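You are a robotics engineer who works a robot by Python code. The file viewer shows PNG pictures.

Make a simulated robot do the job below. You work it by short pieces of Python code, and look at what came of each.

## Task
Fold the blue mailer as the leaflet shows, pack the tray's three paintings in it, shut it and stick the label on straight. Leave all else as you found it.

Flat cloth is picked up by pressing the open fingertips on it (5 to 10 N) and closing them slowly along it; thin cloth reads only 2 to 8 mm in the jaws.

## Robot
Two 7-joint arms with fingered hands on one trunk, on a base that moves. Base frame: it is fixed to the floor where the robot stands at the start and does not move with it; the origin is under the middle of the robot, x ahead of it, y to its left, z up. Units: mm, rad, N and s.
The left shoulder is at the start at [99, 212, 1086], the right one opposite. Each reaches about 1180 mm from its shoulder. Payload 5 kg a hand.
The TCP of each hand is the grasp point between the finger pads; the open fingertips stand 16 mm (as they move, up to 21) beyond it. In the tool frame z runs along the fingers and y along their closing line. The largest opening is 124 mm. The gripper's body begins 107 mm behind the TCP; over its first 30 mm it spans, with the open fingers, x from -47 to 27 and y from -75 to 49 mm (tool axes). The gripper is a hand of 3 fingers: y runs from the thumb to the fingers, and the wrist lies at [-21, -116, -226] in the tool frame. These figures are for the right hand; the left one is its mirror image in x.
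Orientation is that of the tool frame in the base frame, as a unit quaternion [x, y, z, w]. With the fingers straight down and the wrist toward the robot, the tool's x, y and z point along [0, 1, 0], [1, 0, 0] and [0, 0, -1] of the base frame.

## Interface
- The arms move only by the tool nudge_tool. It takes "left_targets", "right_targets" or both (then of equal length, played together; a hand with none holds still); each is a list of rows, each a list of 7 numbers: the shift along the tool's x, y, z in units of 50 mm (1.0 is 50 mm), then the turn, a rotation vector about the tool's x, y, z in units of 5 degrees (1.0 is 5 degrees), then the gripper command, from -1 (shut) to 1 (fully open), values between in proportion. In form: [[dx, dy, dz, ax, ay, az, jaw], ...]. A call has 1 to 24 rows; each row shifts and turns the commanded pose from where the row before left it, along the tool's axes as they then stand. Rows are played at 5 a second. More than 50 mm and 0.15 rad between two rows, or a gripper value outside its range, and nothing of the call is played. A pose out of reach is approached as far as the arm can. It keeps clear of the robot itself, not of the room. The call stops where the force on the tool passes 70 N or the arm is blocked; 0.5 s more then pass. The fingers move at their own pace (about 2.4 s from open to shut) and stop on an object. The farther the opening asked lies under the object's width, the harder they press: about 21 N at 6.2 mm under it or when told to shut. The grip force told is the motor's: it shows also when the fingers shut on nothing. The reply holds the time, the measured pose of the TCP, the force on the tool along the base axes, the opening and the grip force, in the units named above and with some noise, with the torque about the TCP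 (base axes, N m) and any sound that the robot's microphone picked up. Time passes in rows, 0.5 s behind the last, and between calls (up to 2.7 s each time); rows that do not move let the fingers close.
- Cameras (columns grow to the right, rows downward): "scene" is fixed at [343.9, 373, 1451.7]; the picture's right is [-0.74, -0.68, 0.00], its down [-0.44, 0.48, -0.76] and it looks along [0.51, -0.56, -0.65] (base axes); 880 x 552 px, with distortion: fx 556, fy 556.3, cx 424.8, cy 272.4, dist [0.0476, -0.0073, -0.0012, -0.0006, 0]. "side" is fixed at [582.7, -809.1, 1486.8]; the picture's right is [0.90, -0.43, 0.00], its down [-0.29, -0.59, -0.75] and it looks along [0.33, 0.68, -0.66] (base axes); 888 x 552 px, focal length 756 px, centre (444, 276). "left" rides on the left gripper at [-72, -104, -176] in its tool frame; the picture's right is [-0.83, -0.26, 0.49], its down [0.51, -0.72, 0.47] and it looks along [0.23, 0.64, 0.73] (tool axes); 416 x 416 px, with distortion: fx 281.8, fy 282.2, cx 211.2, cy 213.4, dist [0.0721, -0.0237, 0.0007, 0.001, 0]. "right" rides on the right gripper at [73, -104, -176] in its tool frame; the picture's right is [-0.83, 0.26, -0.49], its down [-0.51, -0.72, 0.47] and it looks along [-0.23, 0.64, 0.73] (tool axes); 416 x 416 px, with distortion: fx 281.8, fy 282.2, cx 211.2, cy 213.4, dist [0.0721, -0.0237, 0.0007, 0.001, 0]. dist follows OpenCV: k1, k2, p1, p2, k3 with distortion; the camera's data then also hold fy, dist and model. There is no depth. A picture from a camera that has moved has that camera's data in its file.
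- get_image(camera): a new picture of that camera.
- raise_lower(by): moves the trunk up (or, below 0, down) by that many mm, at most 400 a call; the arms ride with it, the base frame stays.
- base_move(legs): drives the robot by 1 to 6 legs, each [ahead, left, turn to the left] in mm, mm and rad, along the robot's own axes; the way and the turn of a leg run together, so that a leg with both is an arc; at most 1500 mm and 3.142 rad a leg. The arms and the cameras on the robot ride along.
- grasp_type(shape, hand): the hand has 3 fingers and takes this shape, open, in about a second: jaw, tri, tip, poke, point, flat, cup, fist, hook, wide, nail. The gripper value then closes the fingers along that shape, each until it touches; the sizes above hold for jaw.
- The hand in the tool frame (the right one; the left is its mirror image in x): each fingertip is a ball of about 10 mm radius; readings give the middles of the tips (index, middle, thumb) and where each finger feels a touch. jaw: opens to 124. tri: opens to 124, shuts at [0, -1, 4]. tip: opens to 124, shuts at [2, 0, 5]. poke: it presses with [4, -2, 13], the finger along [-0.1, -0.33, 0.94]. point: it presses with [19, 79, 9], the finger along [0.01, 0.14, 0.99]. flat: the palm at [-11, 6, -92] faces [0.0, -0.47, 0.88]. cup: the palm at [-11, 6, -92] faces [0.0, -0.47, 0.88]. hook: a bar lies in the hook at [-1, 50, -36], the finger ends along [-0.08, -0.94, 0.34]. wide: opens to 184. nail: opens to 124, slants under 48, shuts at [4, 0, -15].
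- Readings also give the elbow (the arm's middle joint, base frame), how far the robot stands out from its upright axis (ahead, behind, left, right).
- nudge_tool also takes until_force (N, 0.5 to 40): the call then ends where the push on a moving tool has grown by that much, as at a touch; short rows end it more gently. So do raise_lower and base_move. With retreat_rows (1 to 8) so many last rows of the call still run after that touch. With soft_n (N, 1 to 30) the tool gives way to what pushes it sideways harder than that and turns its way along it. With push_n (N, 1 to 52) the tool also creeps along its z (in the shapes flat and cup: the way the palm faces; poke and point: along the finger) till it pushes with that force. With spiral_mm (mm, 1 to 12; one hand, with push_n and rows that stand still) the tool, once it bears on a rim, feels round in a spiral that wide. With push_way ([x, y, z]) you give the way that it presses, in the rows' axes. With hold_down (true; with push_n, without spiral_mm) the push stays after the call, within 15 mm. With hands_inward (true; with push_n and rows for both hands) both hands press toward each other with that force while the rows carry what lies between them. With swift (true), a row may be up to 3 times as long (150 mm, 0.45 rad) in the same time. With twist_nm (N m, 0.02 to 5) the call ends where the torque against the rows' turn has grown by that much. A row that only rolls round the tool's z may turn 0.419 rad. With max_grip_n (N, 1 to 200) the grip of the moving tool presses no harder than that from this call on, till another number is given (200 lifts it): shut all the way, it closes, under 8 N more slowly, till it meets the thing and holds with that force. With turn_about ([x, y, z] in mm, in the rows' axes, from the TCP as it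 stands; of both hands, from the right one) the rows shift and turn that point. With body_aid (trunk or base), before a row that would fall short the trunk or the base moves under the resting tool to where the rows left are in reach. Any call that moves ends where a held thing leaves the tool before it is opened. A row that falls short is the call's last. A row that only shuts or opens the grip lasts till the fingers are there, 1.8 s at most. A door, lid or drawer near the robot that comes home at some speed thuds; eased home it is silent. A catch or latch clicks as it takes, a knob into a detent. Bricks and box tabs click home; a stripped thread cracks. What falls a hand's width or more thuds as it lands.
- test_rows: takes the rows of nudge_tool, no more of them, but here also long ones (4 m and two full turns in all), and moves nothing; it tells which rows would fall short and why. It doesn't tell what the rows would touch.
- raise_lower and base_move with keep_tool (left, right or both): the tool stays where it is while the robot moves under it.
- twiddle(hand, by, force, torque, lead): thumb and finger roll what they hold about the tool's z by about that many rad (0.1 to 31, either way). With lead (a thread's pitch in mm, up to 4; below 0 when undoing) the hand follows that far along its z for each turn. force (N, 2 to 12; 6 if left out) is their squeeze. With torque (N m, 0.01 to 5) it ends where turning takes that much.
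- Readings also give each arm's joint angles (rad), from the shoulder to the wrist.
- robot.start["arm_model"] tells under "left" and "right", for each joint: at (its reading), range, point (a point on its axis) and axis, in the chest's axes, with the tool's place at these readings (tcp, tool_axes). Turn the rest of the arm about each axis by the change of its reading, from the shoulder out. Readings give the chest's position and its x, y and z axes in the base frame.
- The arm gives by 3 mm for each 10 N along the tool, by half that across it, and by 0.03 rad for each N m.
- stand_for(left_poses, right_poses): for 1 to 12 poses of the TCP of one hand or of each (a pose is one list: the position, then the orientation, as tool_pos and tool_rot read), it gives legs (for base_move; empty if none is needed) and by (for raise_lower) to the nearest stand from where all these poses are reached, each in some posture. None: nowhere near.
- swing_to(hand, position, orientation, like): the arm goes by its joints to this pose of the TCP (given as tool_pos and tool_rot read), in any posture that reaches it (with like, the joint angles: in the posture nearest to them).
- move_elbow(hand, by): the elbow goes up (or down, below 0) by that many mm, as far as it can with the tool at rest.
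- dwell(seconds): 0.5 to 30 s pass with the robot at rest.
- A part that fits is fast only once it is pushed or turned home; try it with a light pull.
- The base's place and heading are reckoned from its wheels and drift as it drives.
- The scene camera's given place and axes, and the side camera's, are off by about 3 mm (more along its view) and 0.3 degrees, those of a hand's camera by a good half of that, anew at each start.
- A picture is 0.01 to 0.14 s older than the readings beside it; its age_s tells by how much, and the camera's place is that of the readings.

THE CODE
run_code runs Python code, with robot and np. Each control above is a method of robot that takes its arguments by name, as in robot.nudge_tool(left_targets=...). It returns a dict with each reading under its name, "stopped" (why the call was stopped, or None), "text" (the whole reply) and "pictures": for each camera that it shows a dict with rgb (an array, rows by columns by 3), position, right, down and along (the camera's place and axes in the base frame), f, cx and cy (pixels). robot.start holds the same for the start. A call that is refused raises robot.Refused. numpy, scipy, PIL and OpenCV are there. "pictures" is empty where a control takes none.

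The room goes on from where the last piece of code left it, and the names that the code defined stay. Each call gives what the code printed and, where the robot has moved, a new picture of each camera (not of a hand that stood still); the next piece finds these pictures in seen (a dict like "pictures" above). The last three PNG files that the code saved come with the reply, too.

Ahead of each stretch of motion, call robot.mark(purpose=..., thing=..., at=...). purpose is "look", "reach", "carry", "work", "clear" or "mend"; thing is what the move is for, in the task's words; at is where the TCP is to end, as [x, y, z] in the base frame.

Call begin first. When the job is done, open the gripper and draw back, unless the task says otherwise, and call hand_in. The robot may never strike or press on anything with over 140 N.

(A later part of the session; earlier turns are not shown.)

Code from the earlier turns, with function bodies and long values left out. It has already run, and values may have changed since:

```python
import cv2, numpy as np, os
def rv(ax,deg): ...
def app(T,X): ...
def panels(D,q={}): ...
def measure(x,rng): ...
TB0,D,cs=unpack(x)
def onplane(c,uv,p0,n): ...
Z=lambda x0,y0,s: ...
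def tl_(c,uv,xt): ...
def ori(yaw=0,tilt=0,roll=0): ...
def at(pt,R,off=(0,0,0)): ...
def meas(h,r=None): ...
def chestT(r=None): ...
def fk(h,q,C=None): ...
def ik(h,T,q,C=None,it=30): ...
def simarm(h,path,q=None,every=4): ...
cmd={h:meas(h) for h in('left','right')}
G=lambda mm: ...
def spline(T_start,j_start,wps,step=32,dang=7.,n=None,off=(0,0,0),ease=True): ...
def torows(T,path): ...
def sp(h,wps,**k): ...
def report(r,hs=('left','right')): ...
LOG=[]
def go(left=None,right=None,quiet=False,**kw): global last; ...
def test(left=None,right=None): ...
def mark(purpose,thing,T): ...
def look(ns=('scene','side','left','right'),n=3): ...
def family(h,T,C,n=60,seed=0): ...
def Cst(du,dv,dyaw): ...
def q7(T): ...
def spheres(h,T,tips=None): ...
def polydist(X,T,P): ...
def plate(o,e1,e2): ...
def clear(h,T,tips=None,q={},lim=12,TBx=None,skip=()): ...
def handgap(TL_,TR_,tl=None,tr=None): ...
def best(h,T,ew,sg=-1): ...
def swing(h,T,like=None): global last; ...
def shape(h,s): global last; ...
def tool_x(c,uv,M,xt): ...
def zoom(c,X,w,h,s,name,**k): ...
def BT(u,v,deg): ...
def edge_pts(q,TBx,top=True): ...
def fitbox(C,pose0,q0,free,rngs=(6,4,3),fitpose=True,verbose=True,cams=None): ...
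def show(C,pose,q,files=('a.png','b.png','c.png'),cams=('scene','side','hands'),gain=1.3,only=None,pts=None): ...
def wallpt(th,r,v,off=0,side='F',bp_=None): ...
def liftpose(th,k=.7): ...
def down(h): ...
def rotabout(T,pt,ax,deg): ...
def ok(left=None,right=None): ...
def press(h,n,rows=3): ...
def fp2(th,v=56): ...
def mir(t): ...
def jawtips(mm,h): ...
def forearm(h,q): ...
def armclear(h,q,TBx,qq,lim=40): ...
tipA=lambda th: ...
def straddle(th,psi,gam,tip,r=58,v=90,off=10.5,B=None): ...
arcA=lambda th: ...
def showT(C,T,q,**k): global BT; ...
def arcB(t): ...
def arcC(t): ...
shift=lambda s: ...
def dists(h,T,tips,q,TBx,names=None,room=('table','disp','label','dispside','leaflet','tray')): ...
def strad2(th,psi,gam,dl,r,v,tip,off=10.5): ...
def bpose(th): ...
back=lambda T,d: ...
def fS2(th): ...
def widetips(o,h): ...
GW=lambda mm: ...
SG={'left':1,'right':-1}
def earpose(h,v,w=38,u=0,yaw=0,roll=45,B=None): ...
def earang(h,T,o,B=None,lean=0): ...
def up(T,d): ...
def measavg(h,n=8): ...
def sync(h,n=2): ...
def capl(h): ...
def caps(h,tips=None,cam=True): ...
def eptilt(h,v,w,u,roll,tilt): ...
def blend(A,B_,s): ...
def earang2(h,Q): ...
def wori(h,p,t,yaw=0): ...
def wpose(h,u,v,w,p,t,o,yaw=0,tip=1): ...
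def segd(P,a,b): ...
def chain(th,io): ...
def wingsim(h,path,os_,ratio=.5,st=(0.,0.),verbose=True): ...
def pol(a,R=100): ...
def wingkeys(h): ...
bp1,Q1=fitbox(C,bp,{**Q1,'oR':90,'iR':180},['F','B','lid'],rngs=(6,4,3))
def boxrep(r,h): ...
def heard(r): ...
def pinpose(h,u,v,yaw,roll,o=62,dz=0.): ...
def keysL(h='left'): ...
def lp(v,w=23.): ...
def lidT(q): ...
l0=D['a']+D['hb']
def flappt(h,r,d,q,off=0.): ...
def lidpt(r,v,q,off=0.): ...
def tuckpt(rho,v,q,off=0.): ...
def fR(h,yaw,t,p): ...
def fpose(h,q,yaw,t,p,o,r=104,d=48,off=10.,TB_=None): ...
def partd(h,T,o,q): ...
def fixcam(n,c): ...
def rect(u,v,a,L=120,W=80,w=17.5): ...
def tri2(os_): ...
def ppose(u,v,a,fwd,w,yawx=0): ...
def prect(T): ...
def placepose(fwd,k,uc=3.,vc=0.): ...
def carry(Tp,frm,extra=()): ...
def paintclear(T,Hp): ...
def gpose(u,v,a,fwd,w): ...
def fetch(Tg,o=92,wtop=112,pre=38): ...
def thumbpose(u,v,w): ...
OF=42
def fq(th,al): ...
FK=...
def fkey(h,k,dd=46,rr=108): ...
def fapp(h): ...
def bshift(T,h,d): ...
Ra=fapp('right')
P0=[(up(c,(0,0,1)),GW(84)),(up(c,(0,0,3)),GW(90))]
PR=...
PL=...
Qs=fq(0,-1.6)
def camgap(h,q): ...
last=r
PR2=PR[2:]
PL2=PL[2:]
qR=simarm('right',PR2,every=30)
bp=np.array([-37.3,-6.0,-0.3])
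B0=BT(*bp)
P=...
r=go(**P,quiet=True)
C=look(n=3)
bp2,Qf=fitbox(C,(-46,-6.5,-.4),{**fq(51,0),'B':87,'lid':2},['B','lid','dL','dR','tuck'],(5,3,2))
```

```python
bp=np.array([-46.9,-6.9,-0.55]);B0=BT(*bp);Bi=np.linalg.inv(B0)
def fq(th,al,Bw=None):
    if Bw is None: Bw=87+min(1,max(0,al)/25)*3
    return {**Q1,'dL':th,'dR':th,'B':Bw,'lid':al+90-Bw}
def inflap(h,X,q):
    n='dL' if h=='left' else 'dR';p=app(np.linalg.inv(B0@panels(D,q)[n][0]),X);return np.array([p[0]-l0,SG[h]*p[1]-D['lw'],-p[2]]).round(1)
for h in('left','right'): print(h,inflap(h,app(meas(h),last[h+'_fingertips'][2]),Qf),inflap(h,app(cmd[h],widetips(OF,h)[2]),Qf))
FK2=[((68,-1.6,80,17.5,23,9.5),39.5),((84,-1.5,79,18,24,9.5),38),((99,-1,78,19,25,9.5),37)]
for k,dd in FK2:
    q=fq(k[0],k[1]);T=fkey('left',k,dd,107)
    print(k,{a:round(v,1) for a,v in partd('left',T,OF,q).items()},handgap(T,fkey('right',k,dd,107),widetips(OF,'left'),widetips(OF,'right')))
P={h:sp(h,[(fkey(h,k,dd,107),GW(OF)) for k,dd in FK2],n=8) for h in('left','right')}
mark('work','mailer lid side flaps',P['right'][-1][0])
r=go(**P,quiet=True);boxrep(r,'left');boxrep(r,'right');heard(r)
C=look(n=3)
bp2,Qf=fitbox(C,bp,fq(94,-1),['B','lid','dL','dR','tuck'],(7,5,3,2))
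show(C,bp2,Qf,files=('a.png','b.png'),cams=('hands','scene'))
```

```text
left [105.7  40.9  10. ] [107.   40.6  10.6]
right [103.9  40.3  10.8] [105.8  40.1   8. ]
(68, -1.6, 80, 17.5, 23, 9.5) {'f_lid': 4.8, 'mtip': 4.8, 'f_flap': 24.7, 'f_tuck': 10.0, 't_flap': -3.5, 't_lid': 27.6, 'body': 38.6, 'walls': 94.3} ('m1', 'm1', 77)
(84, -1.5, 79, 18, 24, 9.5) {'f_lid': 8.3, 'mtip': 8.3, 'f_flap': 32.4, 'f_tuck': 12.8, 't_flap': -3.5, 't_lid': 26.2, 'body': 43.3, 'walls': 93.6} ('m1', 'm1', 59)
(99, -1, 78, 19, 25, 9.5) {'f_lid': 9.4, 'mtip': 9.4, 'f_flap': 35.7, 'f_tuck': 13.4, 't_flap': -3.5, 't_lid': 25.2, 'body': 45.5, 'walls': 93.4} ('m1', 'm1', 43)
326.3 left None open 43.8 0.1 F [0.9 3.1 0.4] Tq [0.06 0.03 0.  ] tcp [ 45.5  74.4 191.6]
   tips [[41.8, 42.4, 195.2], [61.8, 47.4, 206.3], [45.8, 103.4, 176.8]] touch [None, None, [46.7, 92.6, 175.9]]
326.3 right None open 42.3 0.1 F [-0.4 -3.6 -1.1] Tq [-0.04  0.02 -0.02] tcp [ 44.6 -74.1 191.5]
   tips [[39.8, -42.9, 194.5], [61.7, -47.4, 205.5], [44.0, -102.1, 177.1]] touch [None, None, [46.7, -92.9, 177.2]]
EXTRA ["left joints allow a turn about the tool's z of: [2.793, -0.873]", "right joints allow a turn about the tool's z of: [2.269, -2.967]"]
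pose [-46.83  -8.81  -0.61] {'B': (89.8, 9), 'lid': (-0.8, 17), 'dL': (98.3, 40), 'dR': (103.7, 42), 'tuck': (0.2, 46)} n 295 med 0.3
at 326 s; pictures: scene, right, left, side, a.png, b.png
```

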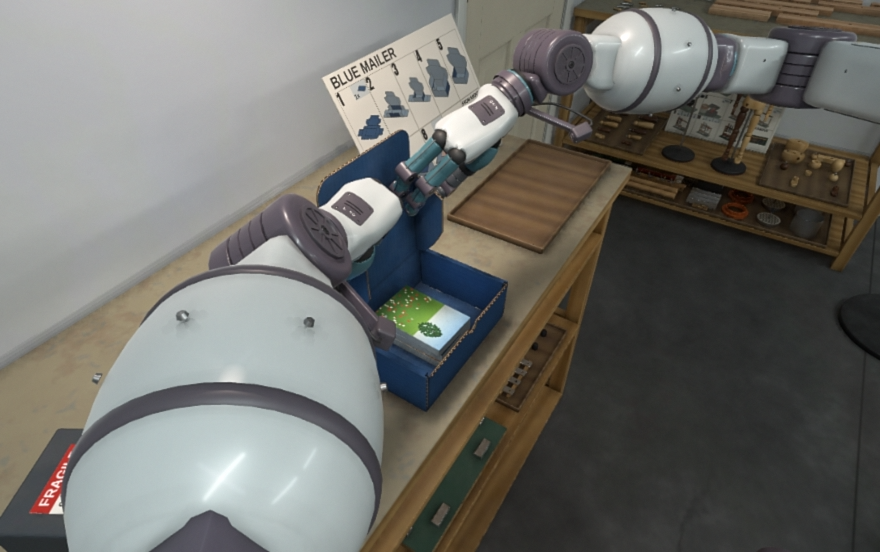

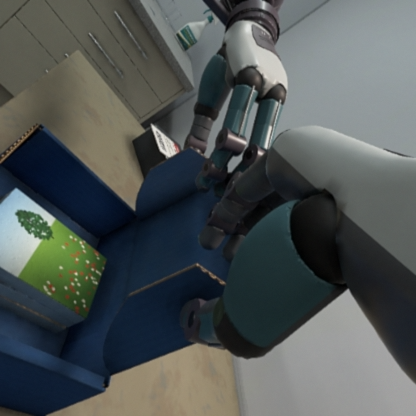

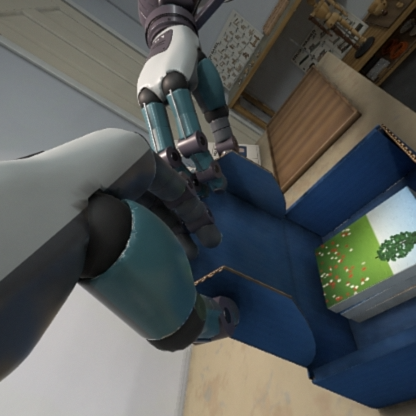

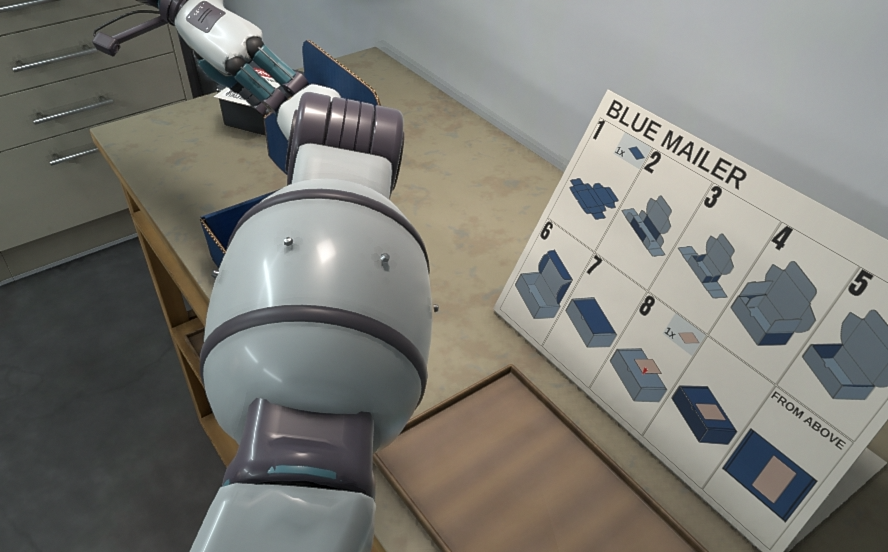

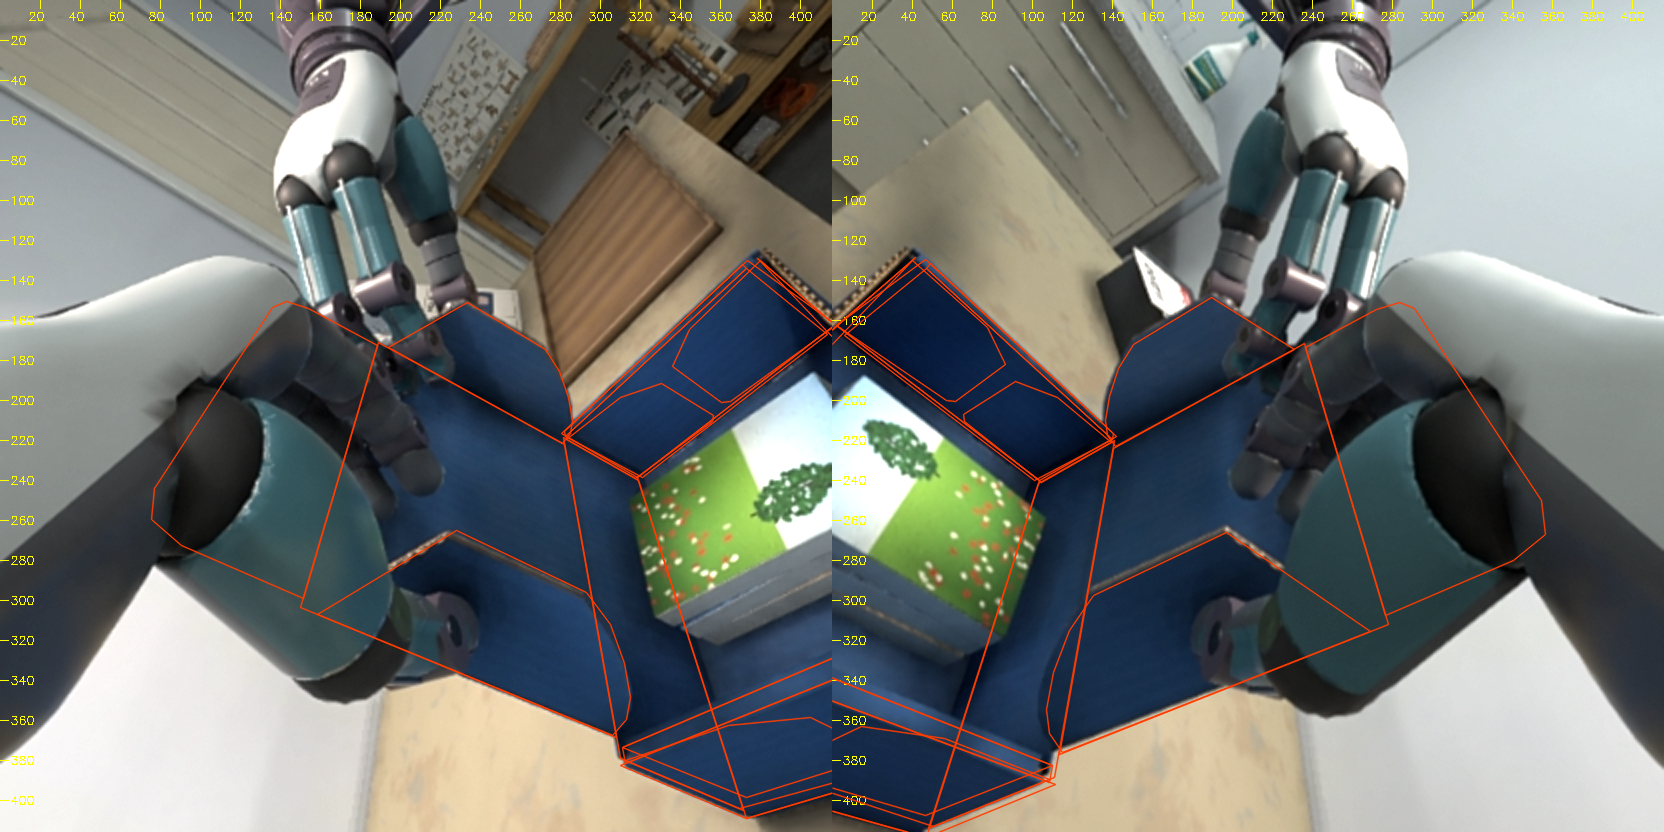

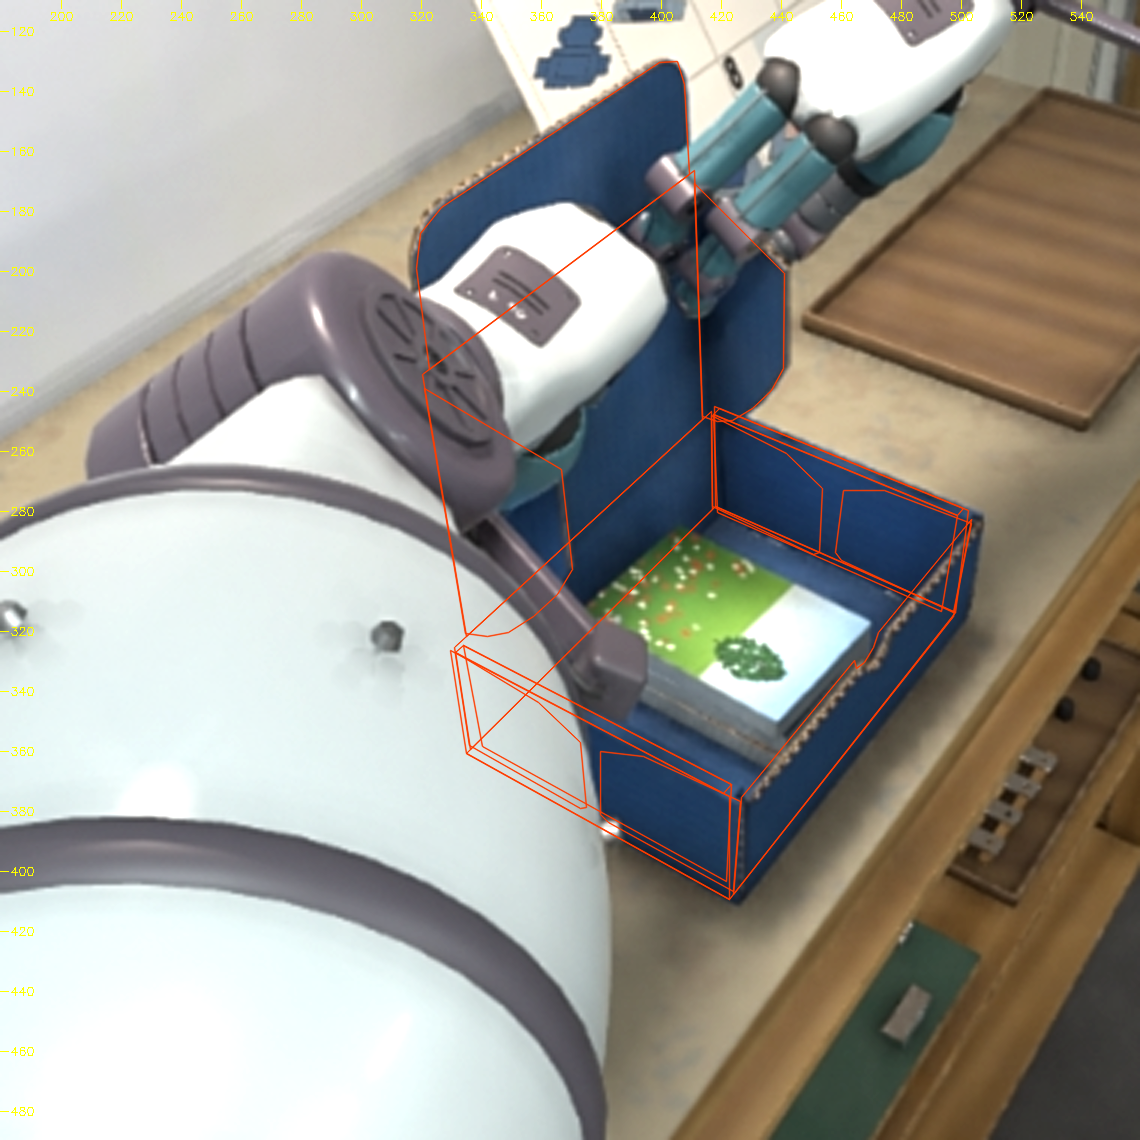

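```python
bp2,Qf=fitbox(C,(-52,-8,-.6),fq(100,-1.5),['B','lid','dL','dR','tuck'],(4,3,2))
bp=bp2+np.array([.3,.4,0]);B0=BT(*bp);Bi=np.linalg.inv(B0)
for h in('left','right'): print(h,inflap(h,app(meas(h),last[h+'_fingertips'][2]),Qf),inflap(h,app(cmd[h],widetips(OF,h)[2]),Qf))
al0=Qf['B']+Qf['lid']-90
def lidfollow(h,al,dp=0):
    q={**Qf,'B':Qf['B']+(90-Qf['B'])*min(1,(al-al0)/20)};q['lid']=al+90-q['B']
    T=B0@lidT(q)@np.linalg.inv(B0@lidT(Qf))@cmd[h]
    tp=widetips(OF,h)[2];return at(app(T,tp),B0[:3,:3]@rv((0,1,0),dp)@Bi[:3,:3]@T[:3,:3],tp),q
for al,dp in((10,0),(25,1),(40,2),(54,4)):
    T,q=lidfollow('left',al,dp);T2,_=lidfollow('right',al,dp)
    print(al,{a:round(v,1) for a,v in partd('left',T,OF,q).items()},{a:round(v,1) for a,v in partd('right',T2,OF,q).items()},app(Bi@T,(21,-116,-226)).round(),clear('left',T,widetips(OF,'left'),q,TBx=B0,lim=30))
P={h:sp(h,[(lidfollow(h,al,dp)[0],None) for al,dp in((10,0),(25,1),(40,2),(54,4))],dang=4.5) for h in('left','right')}
print(len(P['left']),len(P['right']),ok(P['left'],P['right']))
for h in P: q=simarm(h,P[h],every=20);print(armclear(h,q,B0,Qf,lim=80))
show(C,bp2,Qf,files=('a.png',),cams=('hands',))
```

```text
pose [-52.34  -9.04  -1.09] {'B': (85.3, 6), 'lid': (3.1, 11), 'dL': (96.1, 44), 'dR': (103.7, 42), 'tuck': (1.9, 51)} n 377 med 0.23
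left [105.2  34.6  12.3] [106.8  36.4   9.8]
right [105.6  33.8  11.1] [106.8  34.    9.6]
10 {'f_lid': 8.4, 'mtip': 8.4, 'f_flap': 34.8, 'f_tuck': 12.5, 't_flap': -3.2, 't_lid': 24.7, 'body': 43.5, 'walls': 84.4} {'f_lid': 7.5, 'mtip': 7.5, 'f_flap': 35.4, 'f_tuck': 11.7, 't_flap': -3.4, 't_lid': 22.3, 'body': 41.9, 'walls': 84.9} [-100.  258.  314.] {'lid': ('m3', 8.4), 'tuck': ('m3', 12.5), 'dL': ('t3', -3.2)}
25 {'f_lid': 7.9, 'mtip': 7.9, 'f_flap': 34.8, 'f_tuck': 12.0, 't_flap': -3.2, 't_lid': 24.7, 'body': 41.6, 'walls': 66.8} {'f_lid': 7.0, 'mtip': 7.0, 'f_flap': 35.5, 'f_tuck': 11.2, 't_flap': -3.4, 't_lid': 22.3, 'body': 40.0, 'walls': 67.8} [-157.  258.  262.] {'lid': ('m3', 7.9), 'tuck': ('m3', 12.0), 'dL': ('t3', -3.2)}
40 {'f_lid': 7.4, 'mtip': 7.4, 'f_flap': 34.8, 'f_tuck': 11.5, 't_flap': -3.2, 't_lid': 24.7, 'body': 39.7, 'walls': 43.7} {'f_lid': 6.5, 'mtip': 6.5, 'f_flap': 35.6, 'f_tuck': 10.7, 't_flap': -3.4, 't_lid': 22.3, 'body': 38.1, 'walls': 45.1} [-197.  258.  198.] {'lid': ('m3', 7.4), 'tuck': ('m3', 11.5), 'dL': ('t3', -3.2)}
54 {'f_lid': 6.4, 'mtip': 6.4, 'f_flap': 34.9, 'f_tuck': 10.6, 't_flap': -3.2, 't_lid': 24.7, 'body': 35.9, 'walls': 18.4} {'f_lid': 5.6, 'mtip': 5.6, 'f_flap': 35.7, 'f_tuck': 9.8, 't_flap': -3.4, 't_lid': 22.3, 'body': 34.2, 'walls': 20.3} [-219.  258.  135.] {'F': ('t2', 28.2), 'lid': ('m3', 6.4), 'tuck': ('m3', 10.6), 'eFL': ('t3', 23.7), 'oL': ('t3', 18.9), 'sL': ('t3', 18.4), 'iL': ('t3', 18.5), 'dL': ('t3', -3.2)}
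13 13 True
left 0 [ 2.19  1.01 -1.81  1.93  2.16 -0.34 -1.17] err 0.000 elbow [-398.  572.  409.] wrist [-101.  250.  340.]
left 12 [ 2.14  1.06 -2.29  2.18  1.62  0.64 -1.64] err 0.000 elbow [-423.  589.  378.] wrist [-266.  253.  136.]
{}
right 0 [ 1.71  0.93 -1.19  1.96  1.59 -0.59 -0.74] err 0.000 elbow [-383. -604.  284.] wrist [-106. -263.  341.]
right 12 [ 0.9   0.94 -0.81  2.22  0.28 -0.09 -0.63] err 0.000 elbow [-540. -612.  117.] wrist [-272. -259.  140.]
{}
at 326 s; pictures: scene, side, a.png
```

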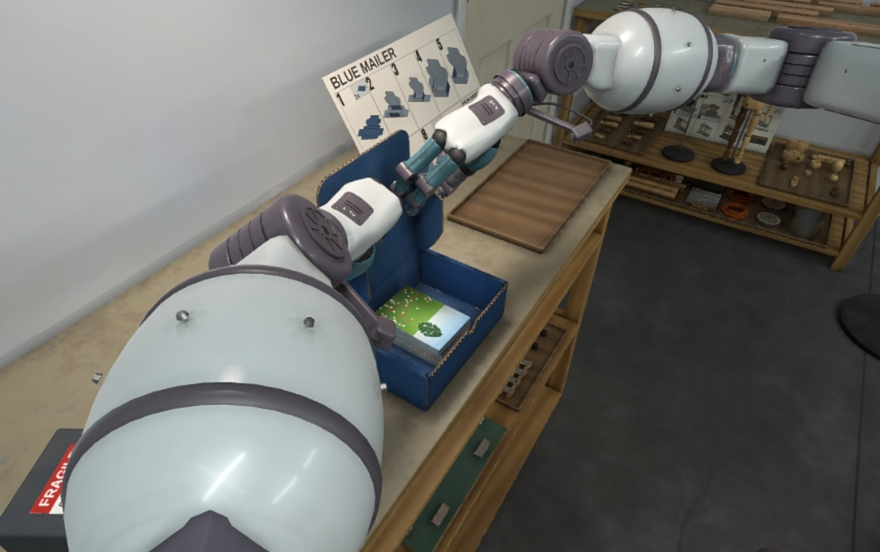

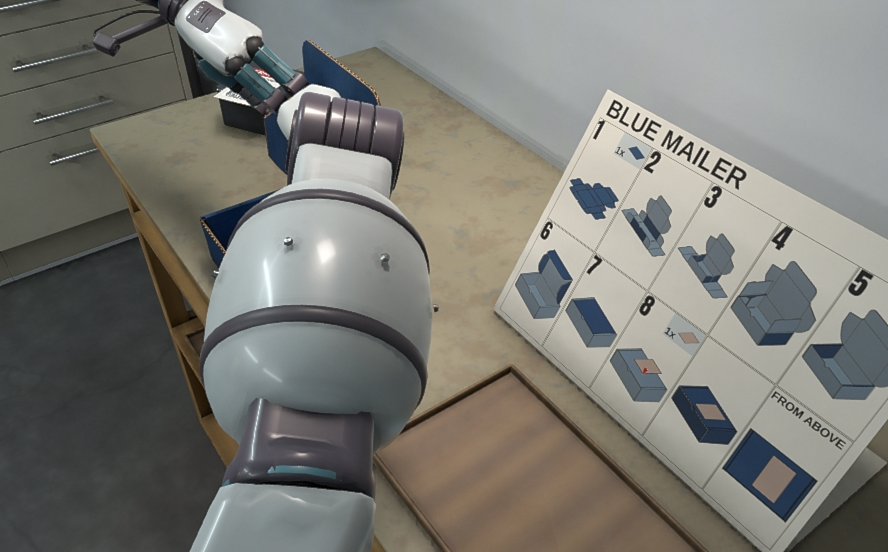

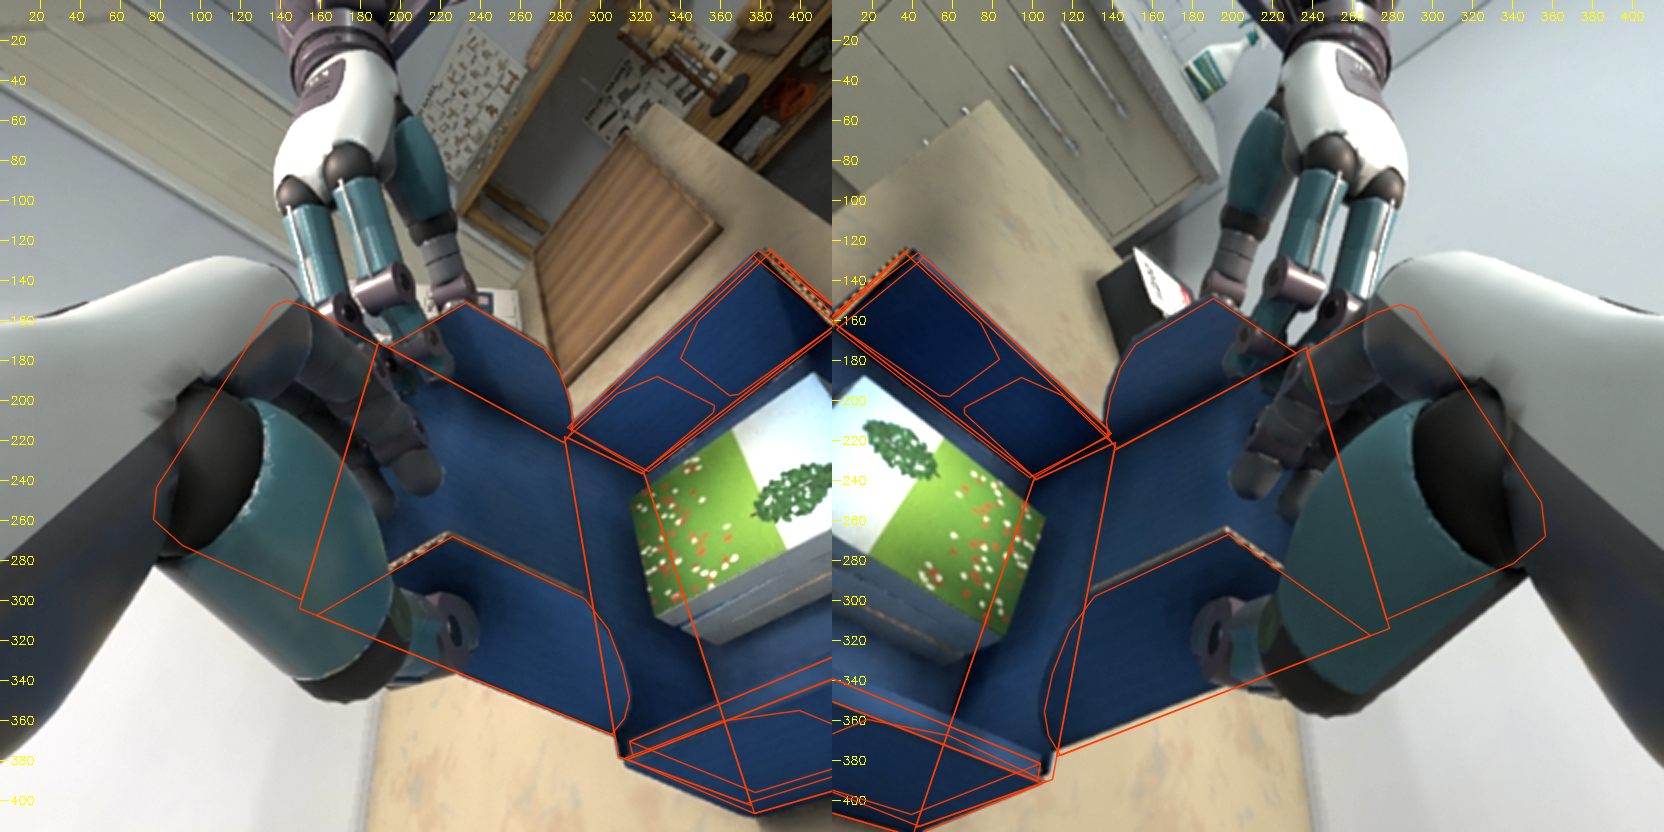

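```python
Pfull=P
mark('work','mailer lid',Pfull['right'][-1][0])
r=go(left=Pfull['left'][:6],right=Pfull['right'][:6],quiet=True);boxrep(r,'left');boxrep(r,'right');heard(r)
C=look(n=3)
def bestfit(C,bp,Q,free,du=(0,-5,-10),dq=({},),rngs=(5,3,2)):
    import io,contextlib;res=[]
    for d in du:
        for e in dq:
            f=io.StringIO()
            with contextlib.redirect_stdout(f): p,q=fitbox(C,np.array(bp)+[d,0,0],{**Q,**{k:Q.get(k,0)+v for k,v in e.items()}},free,rngs)
            s=f.getvalue().strip();res.append((int(s.split(' n ')[1].split()[0]),p,q,s))
    res.sort(key=lambda a:-a[0]);print(res[0][3],[a[0] for a in res]);return res[0][1],res[0][2]
bp2,Qg=bestfit(C,bp,{**Qf,'B':90,'lid':24},['B','lid','dL','dR','tuck'],dq=({},{'lid':-5}))
show(C,bp2,Qg,files=('a.png','b.png'),cams=('hands','scene'))
```

```text
328.8 left None open 44.1 0.1 F [ 0.   0.2 -0.2] Tq [0.   0.02 0.  ] tcp [ -5.   75.3 167.3]
   tips [[-9.5, 43.3, 169.1], [4.1, 48.5, 187.5], [0.9, 104.3, 153.7]] touch [None, None, [12.3, 103.5, 149.4]]
328.8 right None open 42.2 0.0 F [-0.7 -1.5  1. ] Tq [-0.03 -0.01 -0.05] tcp [ -3.8 -71.8 168. ]
   tips [[-9.8, -40.7, 168.6], [5.7, -44.9, 187.7], [1.9, -99.8, 154.8]] touch [None, None, [14.2, -99.9, 149.9]]
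EXTRA ["left joints allow a turn about the tool's z of: [4.014, -1.92]", "right joints allow a turn about the tool's z of: [3.491, -4.189]"]
pose [-62.22  -9.55  -0.26] {'B': (84.9, 28), 'lid': (31.5, 8), 'dL': (88.0, 2), 'dR': (252.4, 7), 'tuck': (1.5, 16)} n 390 med 0.32 [390, 373, 337, 325, 213, 210]
at 329 s; pictures: scene, right, left, side, a.png, b.png
```

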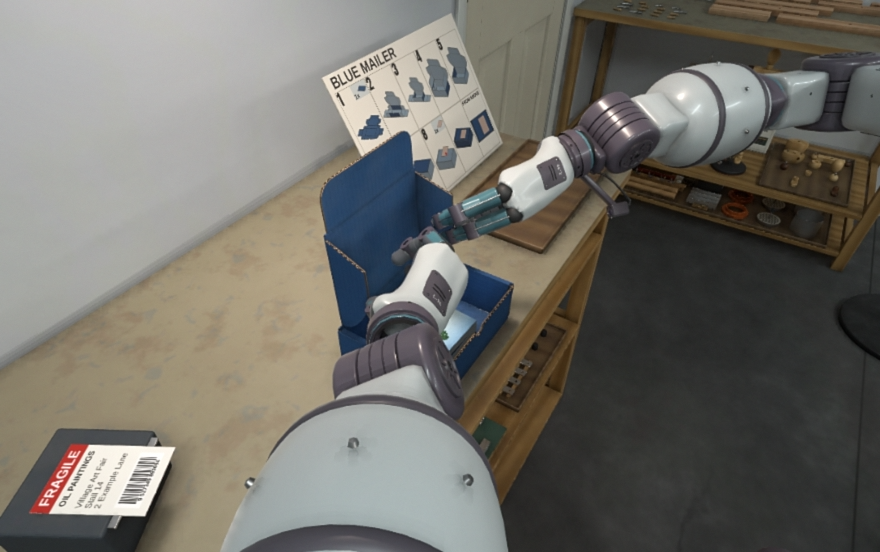

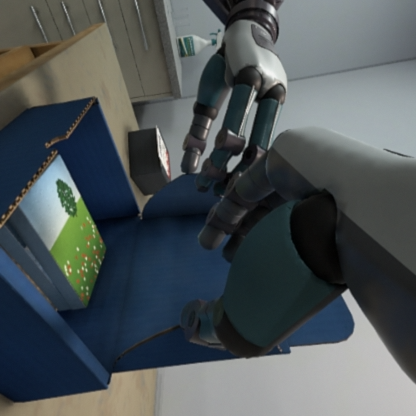

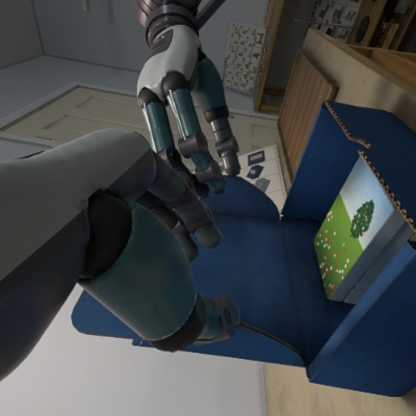

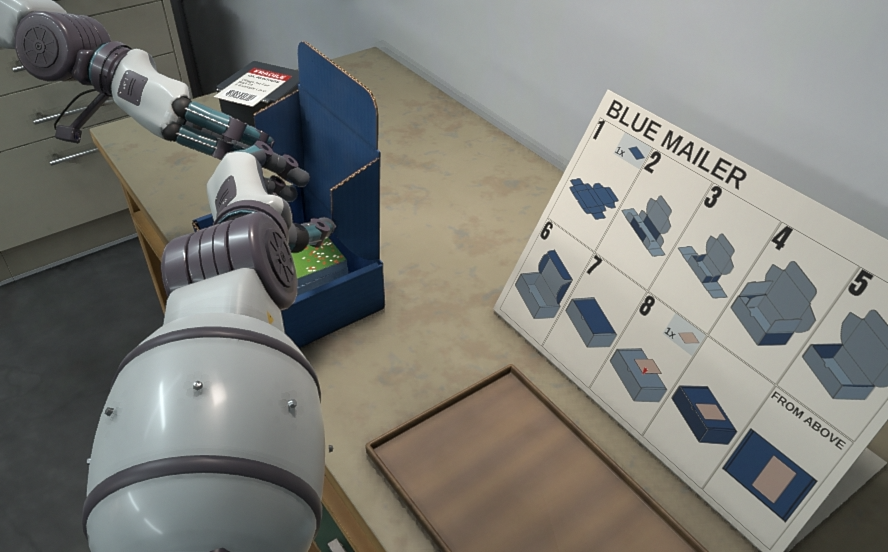

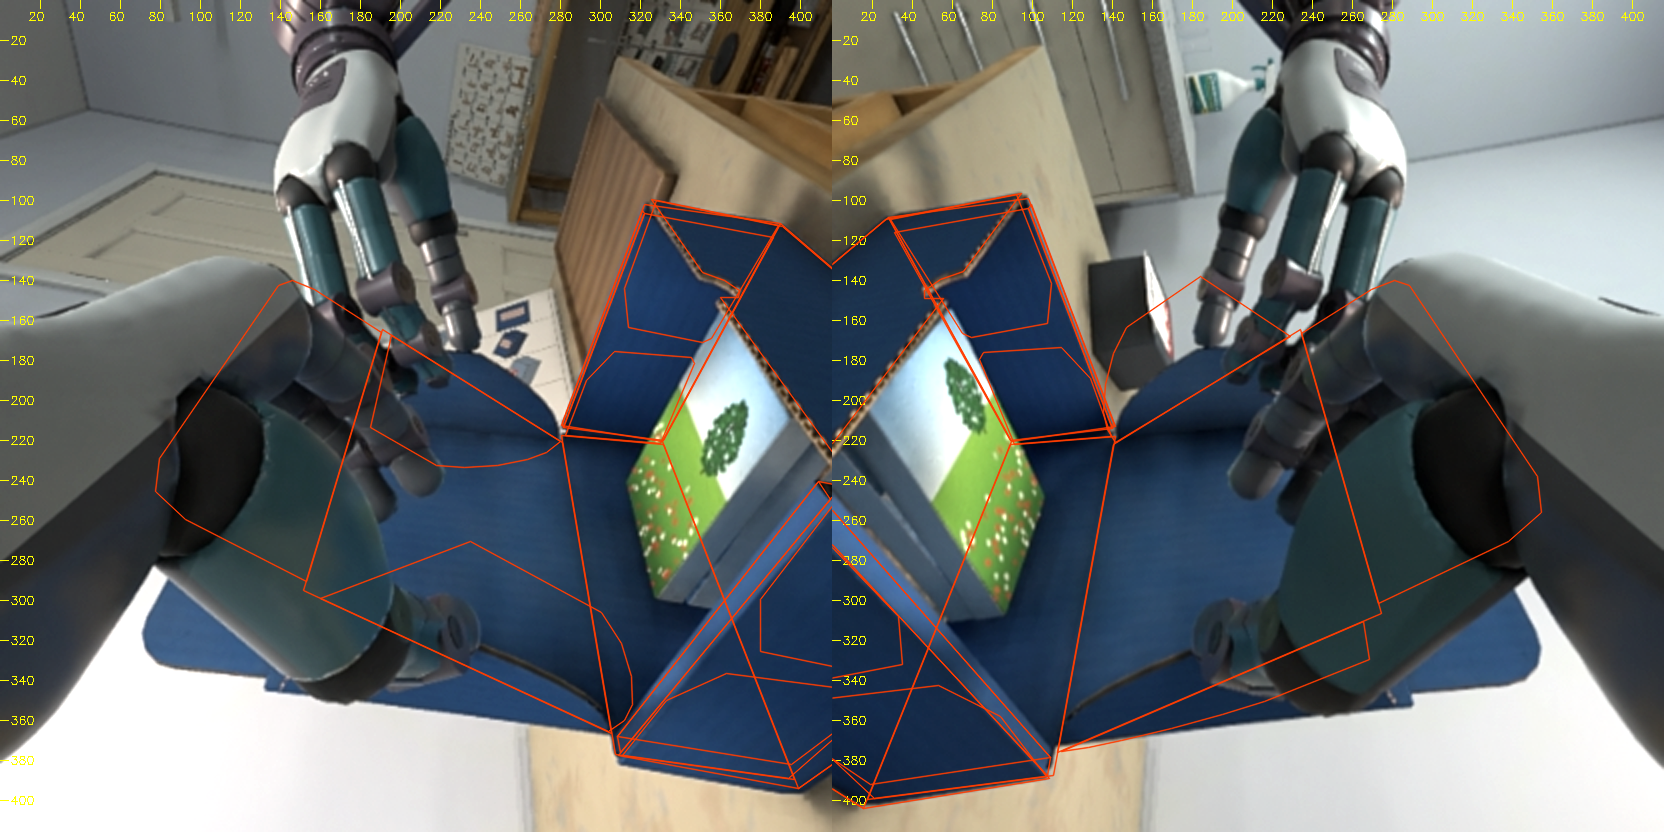

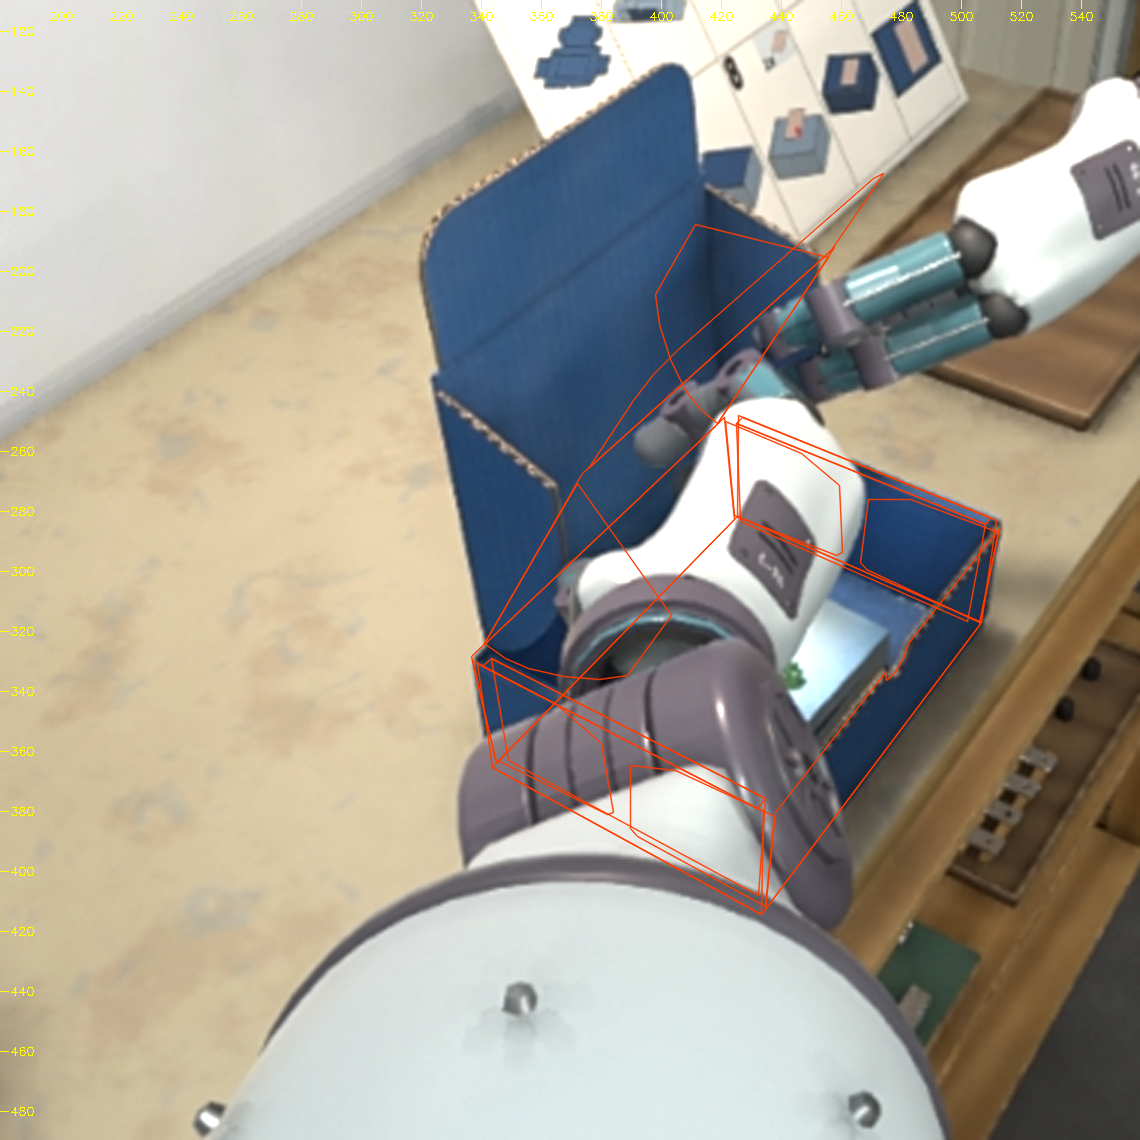

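```python
bp2,Qg=bestfit(C,(-62.2,-9.5,-.3),{**Qf,'B':85,'lid':1,'dL':82,'dR':84,'tuck':1},['B','lid','dL','dR','tuck'],du=(0,),dq=({},{'lid':-3},{'dL':-7,'dR':-7},{'dL':7,'dR':7}))
show(C,bp2,Qg,files=('a.png','b.png','c.png'),cams=('hands','scene','side'))
for r in LOG[-3:]:
    for h in('left','right'): print(h,r[h+'_fingertips'][2],r.get(h+'_touch'),r.get(h+'_mean force'))
```

```text
pose [-62.19  -9.21  -0.2 ] {'B': (86.6, 20), 'lid': (-0.1, 60), 'dL': (84.0, 60), 'dR': (89.1, 44), 'tuck': (2.2, 67)} n 588 med 0.26 [588, 587, 580, 563]
left [-1.1, -31.2, 3.9] [None, [21.3, 28.6, 15.6], [-6.9, -23.6, 4.2]] None
right [-1.0, -33.8, 4.7] [None, [-21.0, 27.0, 15.0], [4.8, -27.1, 4.2]] None
left [0.1, -32.4, 3.2] [None, None, [-1.6, -22.7, 7.8]] None
right [0.6, -31.3, 2.9] [None, None, [0.1, -22.7, 7.0]] None
left [0.1, -32.4, 3.2] [None, None, [4.0, -34.5, 14.6]] None
right [0.6, -31.3, 2.9] [None, None, [-3.7, -34.7, 15.0]] None
at 329 s; pictures: a.png, b.png, c.png
```

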